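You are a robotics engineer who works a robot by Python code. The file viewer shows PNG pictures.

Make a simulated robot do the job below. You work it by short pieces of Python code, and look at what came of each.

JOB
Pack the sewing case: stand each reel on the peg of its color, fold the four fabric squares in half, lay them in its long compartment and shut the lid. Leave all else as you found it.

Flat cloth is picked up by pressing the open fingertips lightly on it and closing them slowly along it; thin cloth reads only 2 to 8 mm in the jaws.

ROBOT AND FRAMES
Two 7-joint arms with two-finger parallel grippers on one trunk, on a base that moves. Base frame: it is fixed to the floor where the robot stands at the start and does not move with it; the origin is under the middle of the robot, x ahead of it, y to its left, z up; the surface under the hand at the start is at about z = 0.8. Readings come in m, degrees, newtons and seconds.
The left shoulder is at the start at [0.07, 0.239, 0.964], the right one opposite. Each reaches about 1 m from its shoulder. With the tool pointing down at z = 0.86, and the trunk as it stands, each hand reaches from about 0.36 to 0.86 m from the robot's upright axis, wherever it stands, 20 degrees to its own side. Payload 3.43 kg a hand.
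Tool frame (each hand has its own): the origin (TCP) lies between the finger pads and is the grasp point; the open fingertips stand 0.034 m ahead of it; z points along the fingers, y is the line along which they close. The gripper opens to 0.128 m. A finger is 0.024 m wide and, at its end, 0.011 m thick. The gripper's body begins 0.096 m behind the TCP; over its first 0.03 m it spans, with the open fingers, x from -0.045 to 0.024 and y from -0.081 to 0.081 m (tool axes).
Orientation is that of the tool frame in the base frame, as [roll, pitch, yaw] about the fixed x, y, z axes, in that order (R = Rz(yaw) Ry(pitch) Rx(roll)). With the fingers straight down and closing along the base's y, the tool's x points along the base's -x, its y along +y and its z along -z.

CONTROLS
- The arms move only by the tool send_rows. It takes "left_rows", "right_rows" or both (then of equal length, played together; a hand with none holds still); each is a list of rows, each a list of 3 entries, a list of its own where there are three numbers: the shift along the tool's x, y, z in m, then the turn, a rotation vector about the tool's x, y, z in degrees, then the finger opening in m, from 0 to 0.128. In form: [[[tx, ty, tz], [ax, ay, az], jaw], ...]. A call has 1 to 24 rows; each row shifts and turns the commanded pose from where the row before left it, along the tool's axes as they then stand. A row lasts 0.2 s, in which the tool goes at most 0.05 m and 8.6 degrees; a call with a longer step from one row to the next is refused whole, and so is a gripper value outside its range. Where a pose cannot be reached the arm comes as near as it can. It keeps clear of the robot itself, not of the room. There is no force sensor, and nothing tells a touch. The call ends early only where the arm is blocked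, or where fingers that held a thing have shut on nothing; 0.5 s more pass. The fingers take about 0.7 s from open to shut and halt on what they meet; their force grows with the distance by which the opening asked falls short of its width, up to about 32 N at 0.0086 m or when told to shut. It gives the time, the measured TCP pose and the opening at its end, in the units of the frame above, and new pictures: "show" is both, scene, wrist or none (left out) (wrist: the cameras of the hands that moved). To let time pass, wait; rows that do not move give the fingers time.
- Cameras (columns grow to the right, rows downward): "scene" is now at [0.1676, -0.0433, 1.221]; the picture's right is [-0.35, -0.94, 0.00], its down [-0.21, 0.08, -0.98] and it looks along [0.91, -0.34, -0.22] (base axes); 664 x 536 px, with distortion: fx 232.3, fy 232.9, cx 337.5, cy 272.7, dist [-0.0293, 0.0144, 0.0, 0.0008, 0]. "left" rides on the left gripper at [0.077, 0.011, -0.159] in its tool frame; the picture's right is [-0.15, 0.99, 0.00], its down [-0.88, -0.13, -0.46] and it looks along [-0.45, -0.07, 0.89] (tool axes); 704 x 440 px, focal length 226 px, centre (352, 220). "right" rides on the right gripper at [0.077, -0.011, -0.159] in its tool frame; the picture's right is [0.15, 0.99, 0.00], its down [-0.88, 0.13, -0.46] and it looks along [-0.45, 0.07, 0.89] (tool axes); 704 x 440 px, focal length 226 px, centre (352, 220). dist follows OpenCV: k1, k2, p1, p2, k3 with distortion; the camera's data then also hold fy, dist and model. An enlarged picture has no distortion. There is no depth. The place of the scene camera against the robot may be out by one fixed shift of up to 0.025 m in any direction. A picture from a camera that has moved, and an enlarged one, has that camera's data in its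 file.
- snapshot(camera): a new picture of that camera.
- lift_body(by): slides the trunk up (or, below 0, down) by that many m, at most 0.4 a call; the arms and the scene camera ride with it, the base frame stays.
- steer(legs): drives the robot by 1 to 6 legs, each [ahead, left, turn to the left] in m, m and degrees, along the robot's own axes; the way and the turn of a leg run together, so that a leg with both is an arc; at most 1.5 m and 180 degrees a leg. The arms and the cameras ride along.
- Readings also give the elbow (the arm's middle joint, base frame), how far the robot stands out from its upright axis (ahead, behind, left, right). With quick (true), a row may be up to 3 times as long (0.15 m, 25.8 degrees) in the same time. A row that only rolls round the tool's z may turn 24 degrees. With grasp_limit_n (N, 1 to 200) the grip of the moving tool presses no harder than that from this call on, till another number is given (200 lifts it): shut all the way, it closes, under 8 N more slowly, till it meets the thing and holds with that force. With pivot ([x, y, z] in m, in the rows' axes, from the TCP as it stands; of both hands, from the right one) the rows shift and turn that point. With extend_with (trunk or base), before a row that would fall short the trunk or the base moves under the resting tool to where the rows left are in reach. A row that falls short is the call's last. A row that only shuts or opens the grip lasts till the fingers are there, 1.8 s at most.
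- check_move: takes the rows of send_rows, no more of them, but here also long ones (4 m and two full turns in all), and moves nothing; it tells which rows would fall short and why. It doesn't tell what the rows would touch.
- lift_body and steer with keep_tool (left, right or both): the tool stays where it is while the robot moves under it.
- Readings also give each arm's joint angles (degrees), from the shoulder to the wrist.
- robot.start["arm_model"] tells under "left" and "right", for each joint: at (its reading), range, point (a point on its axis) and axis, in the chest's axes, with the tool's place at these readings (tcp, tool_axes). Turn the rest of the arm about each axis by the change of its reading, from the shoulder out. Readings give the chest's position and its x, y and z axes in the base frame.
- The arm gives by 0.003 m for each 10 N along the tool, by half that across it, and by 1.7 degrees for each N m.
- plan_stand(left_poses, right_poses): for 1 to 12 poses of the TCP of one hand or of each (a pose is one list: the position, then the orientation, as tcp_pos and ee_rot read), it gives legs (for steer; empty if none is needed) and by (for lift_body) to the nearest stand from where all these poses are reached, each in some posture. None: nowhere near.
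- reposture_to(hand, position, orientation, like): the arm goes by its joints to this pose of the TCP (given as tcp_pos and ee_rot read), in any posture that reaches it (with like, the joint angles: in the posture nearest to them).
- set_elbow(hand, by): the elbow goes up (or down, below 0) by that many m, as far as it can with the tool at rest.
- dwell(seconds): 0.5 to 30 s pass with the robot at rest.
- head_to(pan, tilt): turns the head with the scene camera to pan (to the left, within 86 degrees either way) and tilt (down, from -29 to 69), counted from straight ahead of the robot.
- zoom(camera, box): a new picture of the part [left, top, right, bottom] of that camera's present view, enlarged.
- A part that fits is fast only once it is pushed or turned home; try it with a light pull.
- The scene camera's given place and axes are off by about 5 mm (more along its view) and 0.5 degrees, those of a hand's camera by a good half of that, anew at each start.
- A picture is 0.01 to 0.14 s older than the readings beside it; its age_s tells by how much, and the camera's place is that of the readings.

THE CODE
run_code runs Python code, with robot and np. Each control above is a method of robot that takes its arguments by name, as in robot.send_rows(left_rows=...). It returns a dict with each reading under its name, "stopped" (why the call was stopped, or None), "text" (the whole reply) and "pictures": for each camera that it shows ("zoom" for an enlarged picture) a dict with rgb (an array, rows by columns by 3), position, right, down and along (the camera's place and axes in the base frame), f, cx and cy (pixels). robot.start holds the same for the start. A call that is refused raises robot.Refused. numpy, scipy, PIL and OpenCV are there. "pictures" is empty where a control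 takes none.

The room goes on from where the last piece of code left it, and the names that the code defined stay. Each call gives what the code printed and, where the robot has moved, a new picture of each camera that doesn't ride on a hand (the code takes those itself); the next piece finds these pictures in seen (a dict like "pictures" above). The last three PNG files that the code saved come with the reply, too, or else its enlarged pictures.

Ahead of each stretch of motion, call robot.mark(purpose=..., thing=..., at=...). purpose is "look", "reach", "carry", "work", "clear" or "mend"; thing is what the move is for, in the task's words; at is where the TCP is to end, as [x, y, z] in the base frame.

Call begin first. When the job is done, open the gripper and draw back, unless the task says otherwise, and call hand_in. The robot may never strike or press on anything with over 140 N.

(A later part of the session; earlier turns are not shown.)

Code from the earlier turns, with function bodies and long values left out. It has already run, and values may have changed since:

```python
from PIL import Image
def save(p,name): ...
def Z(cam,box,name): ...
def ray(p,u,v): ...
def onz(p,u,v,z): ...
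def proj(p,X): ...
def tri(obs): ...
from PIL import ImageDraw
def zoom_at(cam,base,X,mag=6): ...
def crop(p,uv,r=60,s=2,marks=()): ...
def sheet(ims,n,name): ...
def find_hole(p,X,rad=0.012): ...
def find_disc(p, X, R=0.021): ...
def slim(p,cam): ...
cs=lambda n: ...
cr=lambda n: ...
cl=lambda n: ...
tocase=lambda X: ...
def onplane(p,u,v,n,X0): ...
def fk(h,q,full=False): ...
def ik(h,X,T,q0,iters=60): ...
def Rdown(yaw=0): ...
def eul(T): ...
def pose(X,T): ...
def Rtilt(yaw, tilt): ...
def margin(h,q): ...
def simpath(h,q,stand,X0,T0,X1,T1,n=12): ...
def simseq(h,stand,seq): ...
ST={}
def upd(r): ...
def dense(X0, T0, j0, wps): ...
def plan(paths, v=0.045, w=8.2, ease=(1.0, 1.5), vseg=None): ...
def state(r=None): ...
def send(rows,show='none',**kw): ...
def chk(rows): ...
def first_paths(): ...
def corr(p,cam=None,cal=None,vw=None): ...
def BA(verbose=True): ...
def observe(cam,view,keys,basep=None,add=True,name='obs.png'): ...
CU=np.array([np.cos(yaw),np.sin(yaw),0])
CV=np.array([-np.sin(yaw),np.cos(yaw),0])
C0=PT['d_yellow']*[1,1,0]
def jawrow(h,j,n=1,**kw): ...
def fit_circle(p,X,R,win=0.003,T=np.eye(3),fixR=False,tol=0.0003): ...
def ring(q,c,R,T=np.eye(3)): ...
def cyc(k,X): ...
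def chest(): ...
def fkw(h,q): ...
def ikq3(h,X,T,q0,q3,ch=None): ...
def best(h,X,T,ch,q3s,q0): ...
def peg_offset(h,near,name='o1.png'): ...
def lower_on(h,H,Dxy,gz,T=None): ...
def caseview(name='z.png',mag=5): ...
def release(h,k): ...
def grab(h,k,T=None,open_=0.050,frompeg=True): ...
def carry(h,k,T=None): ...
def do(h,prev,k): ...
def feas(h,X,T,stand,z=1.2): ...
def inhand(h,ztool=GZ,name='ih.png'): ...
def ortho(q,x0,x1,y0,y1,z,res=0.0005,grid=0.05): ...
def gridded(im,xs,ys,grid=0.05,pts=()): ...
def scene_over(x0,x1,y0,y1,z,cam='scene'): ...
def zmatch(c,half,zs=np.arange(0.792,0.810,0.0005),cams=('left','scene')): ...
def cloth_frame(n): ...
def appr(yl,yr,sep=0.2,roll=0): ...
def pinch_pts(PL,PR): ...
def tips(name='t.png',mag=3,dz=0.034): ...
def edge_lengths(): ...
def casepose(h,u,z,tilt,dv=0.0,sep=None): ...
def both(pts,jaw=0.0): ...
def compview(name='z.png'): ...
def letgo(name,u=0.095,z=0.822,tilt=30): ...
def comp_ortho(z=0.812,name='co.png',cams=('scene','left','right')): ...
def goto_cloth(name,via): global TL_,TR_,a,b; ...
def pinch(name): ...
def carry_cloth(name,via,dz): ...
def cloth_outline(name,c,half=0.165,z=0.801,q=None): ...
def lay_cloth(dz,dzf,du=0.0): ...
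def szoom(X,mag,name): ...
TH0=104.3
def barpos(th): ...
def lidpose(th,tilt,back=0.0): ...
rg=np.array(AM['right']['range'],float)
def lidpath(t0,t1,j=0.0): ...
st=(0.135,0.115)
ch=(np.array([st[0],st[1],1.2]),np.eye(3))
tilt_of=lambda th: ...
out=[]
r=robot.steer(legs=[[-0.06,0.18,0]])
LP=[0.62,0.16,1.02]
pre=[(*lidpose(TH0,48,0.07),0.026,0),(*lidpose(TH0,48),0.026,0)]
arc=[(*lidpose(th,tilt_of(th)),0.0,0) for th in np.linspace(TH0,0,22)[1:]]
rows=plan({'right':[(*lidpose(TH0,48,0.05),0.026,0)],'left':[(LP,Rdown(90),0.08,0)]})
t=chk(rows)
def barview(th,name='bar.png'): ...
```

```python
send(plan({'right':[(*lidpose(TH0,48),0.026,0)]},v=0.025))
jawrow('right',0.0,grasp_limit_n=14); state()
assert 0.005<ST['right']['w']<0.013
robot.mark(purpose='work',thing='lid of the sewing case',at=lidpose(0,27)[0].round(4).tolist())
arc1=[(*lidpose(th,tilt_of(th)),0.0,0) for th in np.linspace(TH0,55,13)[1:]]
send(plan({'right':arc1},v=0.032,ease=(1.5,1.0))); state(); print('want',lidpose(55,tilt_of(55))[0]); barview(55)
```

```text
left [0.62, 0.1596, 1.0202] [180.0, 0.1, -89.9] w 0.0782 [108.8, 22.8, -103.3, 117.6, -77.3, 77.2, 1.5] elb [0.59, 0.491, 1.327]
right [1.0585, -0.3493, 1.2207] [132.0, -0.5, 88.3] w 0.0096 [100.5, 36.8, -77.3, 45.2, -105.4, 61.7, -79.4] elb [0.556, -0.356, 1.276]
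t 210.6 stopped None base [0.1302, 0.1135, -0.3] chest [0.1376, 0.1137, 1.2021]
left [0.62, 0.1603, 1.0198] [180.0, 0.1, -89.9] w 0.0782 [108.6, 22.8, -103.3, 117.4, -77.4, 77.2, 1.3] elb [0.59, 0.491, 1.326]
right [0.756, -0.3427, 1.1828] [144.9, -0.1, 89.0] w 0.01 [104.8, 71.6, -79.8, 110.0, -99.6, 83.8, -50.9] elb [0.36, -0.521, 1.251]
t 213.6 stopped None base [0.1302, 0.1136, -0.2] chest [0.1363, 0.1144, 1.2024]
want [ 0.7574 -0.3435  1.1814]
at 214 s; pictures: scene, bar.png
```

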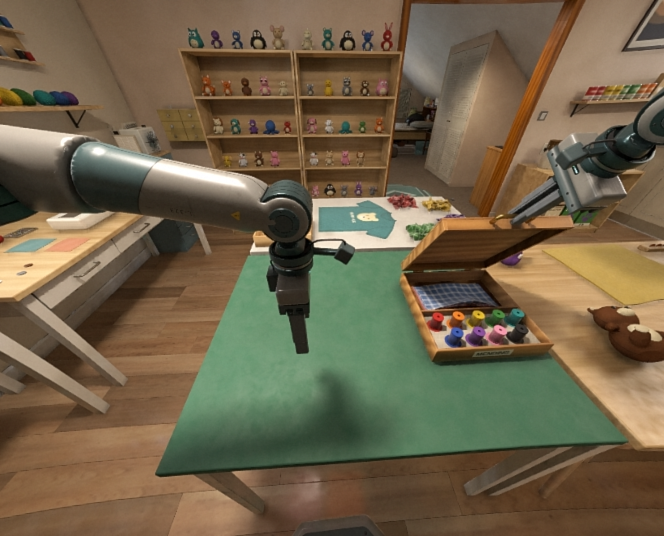

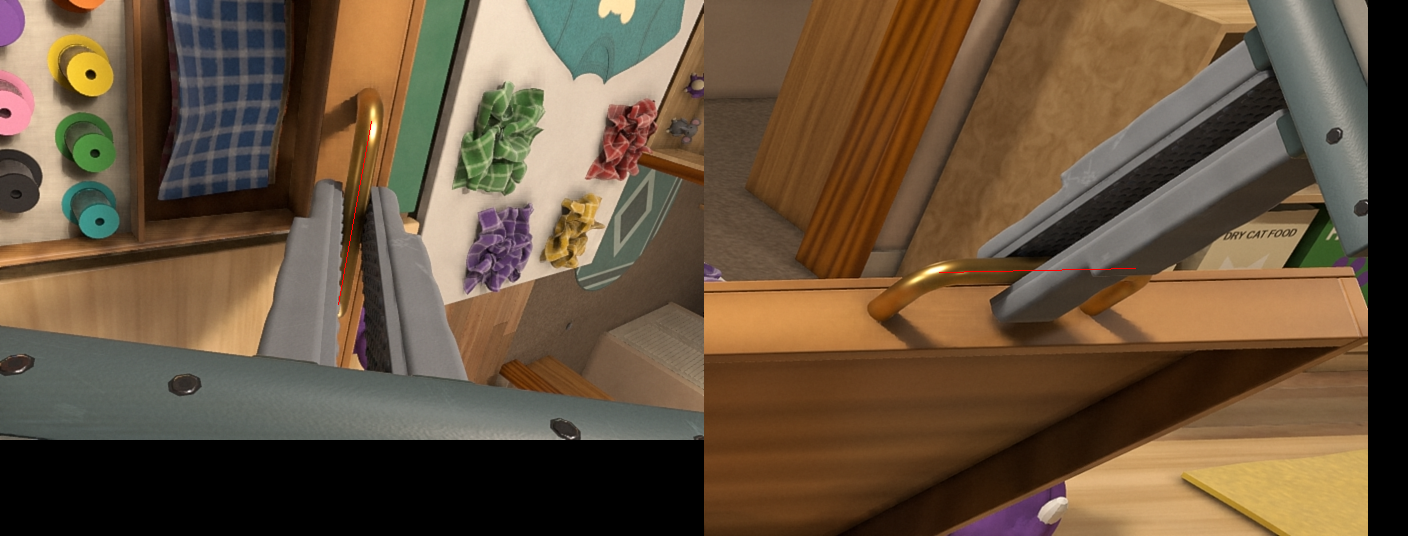

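```python
ths=np.r_[np.linspace(55,5,11)[1:],2.5,-0.2]
arc2=[(*lidpose(th,tilt_of(th)),0.0,0) for th in ths]
rows=plan({'right':arc2},vseg=[0.032]*9+[0.022,0.012,0.008],ease=(1.0,0.3)); t=chk(rows); assert 'every row' in t
send(rows); state(); print('want',lidpose(0,27)[0]); barview(0)
szoom(C0-0.05*CU+[0,0,0.85],4,'z')
```

```text
every row is in reach
left [0.6195, 0.1605, 1.0202] [180.0, 0.1, -89.9] w 0.0782 [108.6, 22.8, -103.4, 117.3, -77.4, 77.2, 1.3] elb [0.591, 0.491, 1.326]
right [0.591, -0.3419, 0.8912] [152.6, 0.4, 89.1] w 0.01 [74.9, 89.8, -94.9, 134.7, -128.1, 59.1, -33.4] elb [0.233, -0.553, 1.191]
t 217.1 stopped None base [0.1302, 0.1135, -0.3] chest [0.1351, 0.1148, 1.2027]
want [ 0.5904 -0.34    0.8871]
at 217 s; pictures: scene, bar.png, z.png
```

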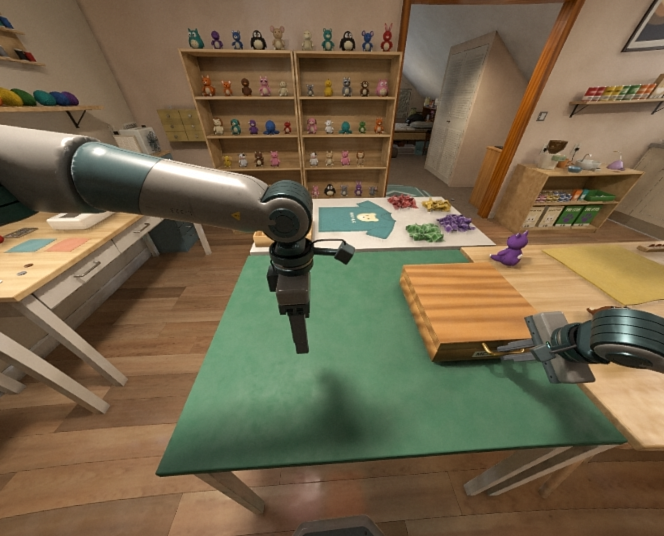

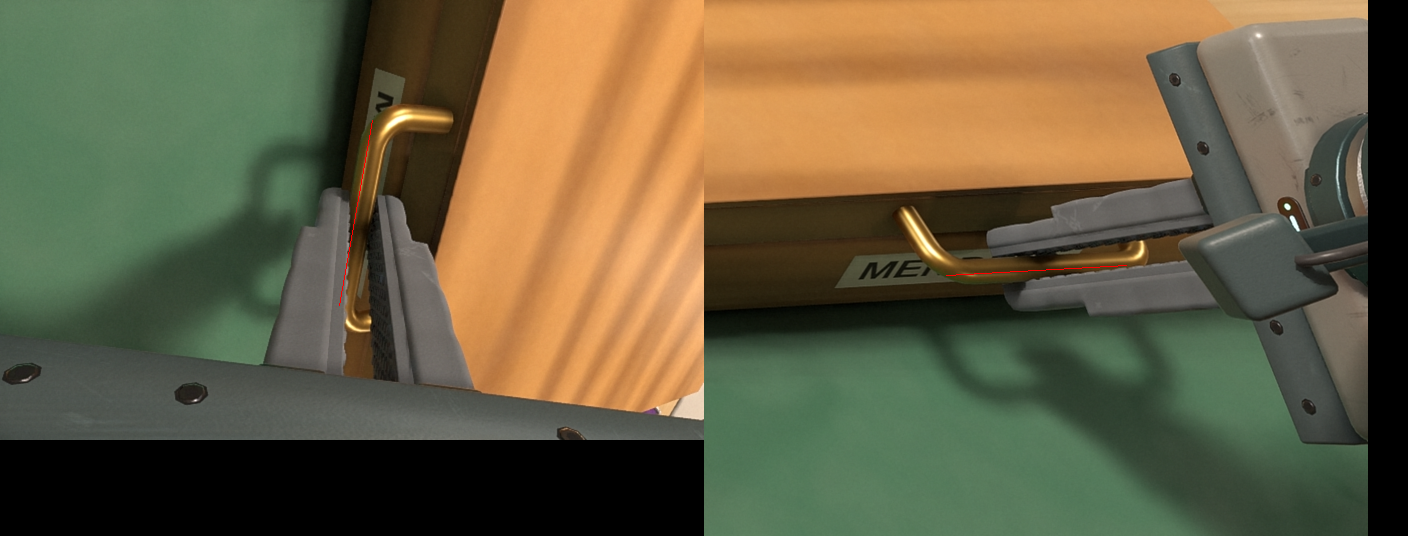

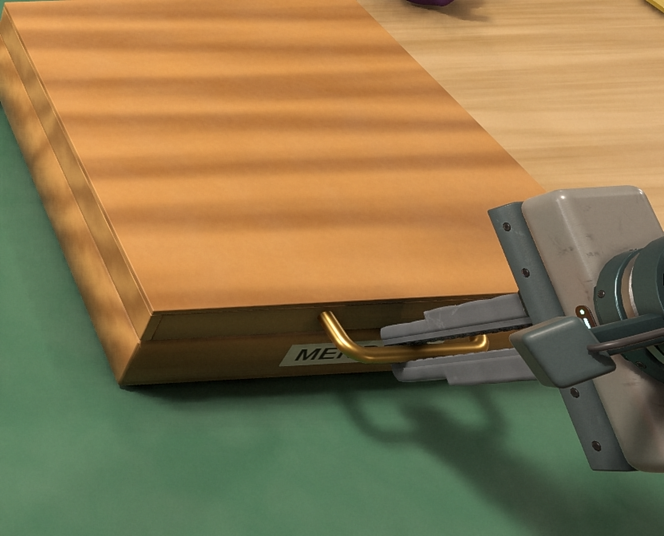

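```python
def seam():
    bp=robot.snapshot(camera='scene')['pictures']['scene']; bp['cam']='scene'; ims=[];qs=[]
    for u in (-0.101,0.235):
        X=C0+u*CU+0.164*CV+[0,0,0.852]; q=corr(zoom_at('scene',corr(bp),X,10)); qs.append(q)
        I=Image.fromarray(np.asarray(q['rgb']).astype(np.uint8)); d=ImageDraw.Draw(I)
        for z_ in (0.80,0.852,0.887):
            a_,b_=proj(q,C0+u*CU+0.164*CV+[0,0,z_]); d.ellipse([a_-2,b_-2,a_+2,b_+2],fill='red')
        ims.append(I)
    sheet(ims,2,'seam.png'); return qs
qs=seam()
```

```text
at 217 s; pictures: seam.png
```

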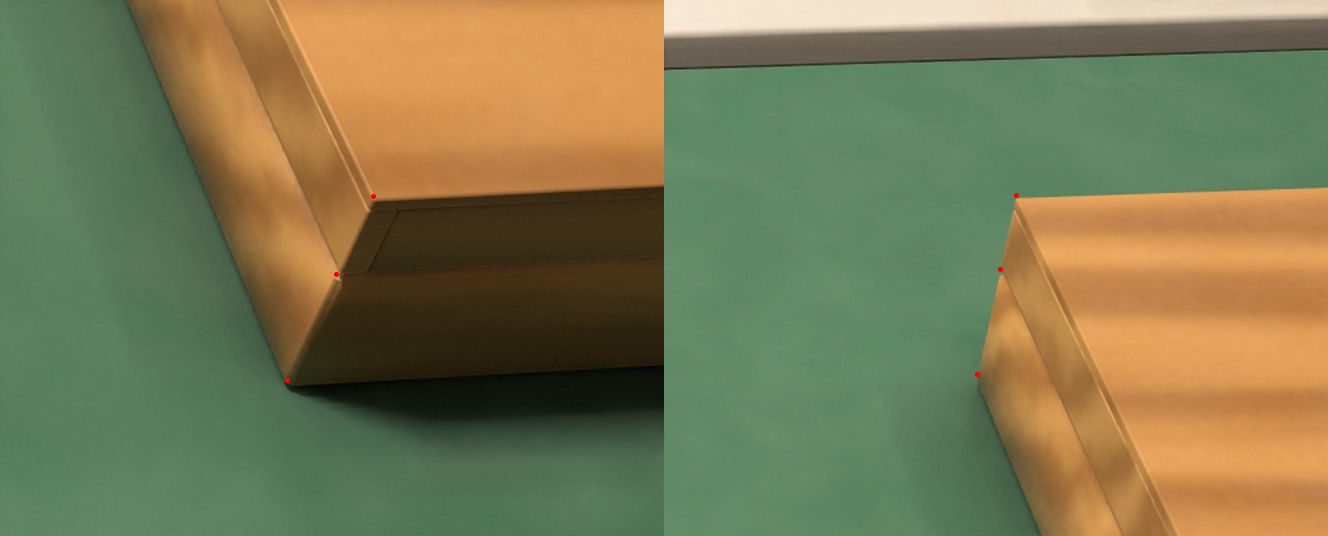

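```python
X,T=ST['right']['X'],ST['right']['T']
END=[0.575,-0.36,1.02]
ST['right']['jaw']=0.022
rows=plan({'right':[(X-0.035*T[:,2]+[0,0,0.002],T,0.022,0.012),(END,Rdown(270),0.08,0)]},vseg=[0.018,0.04],ease=(0.7,1.2)); t=chk(rows); assert 'every row' in t
robot.mark(purpose='clear',thing='lid of the sewing case',at=END)
jawrow('right',0.022,grasp_limit_n=200)
send(rows); state(); qs=seam(); szoom(C0+0.03*CU+[0,0,0.85],3,'z')
```

```text
every row is in reach
left [0.6198, 0.1597, 1.02] [180.0, 0.1, -89.9] w 0.0782 [108.4, 22.9, -103.1, 117.4, -77.5, 77.4, 1.3] elb [0.591, 0.492, 1.325]
right [0.5765, -0.3637, 1.0134] [-179.5, 0.2, 89.8] w 0.0802 [94.1, 82.0, -86.3, 120.3, -85.5, 96.9, -51.2] elb [0.293, -0.544, 1.212]
t 220.6 stopped None base [0.1301, 0.1135, -0.3] chest [0.1359, 0.1133, 1.2026]
at 221 s; pictures: scene, seam.png, z.png
```

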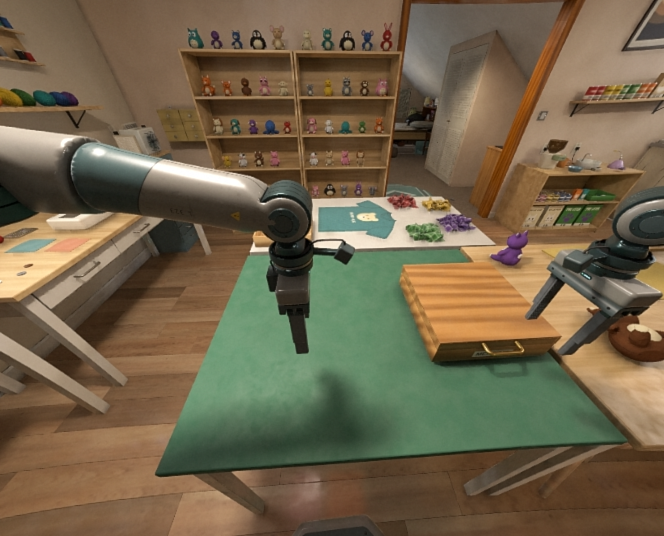

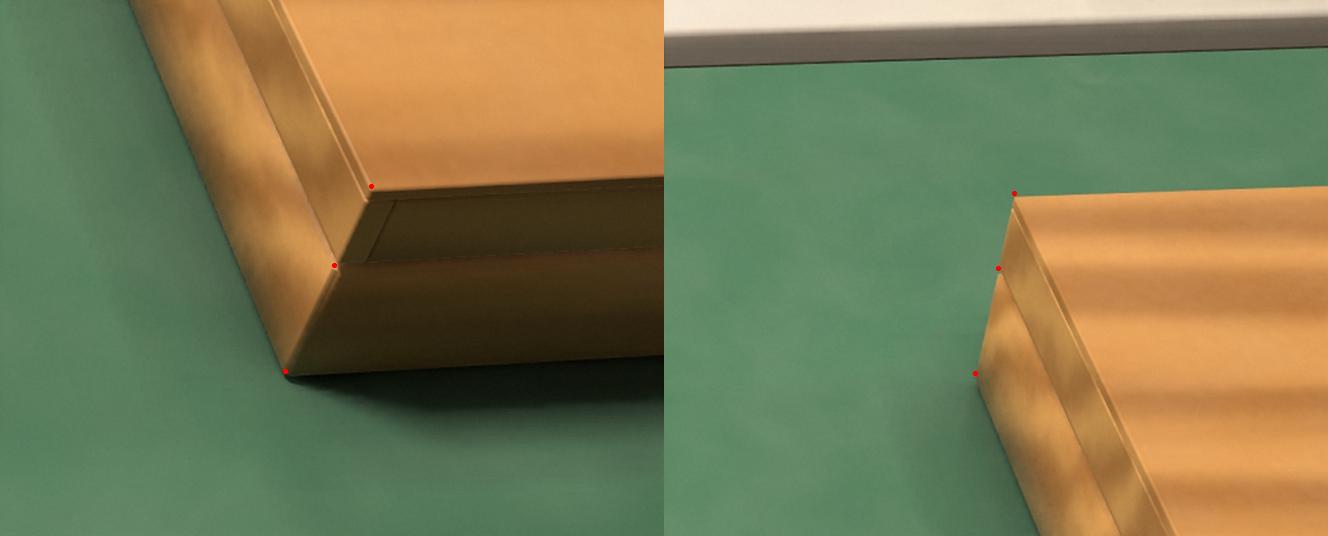

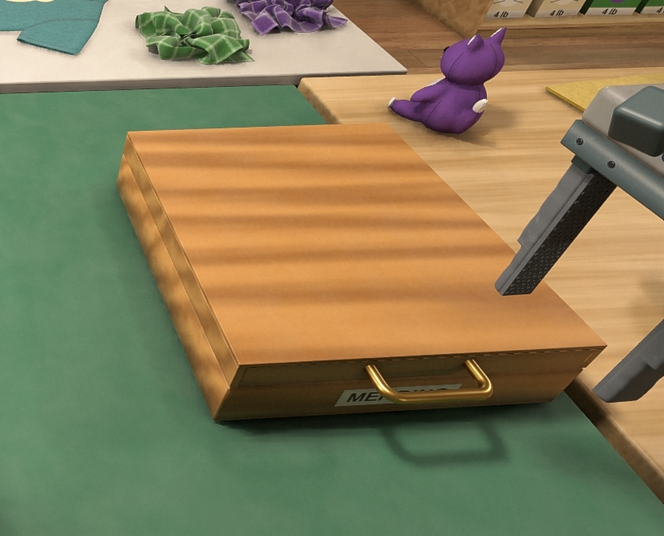

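Request:
hand_in()

```text
Handed in.
```

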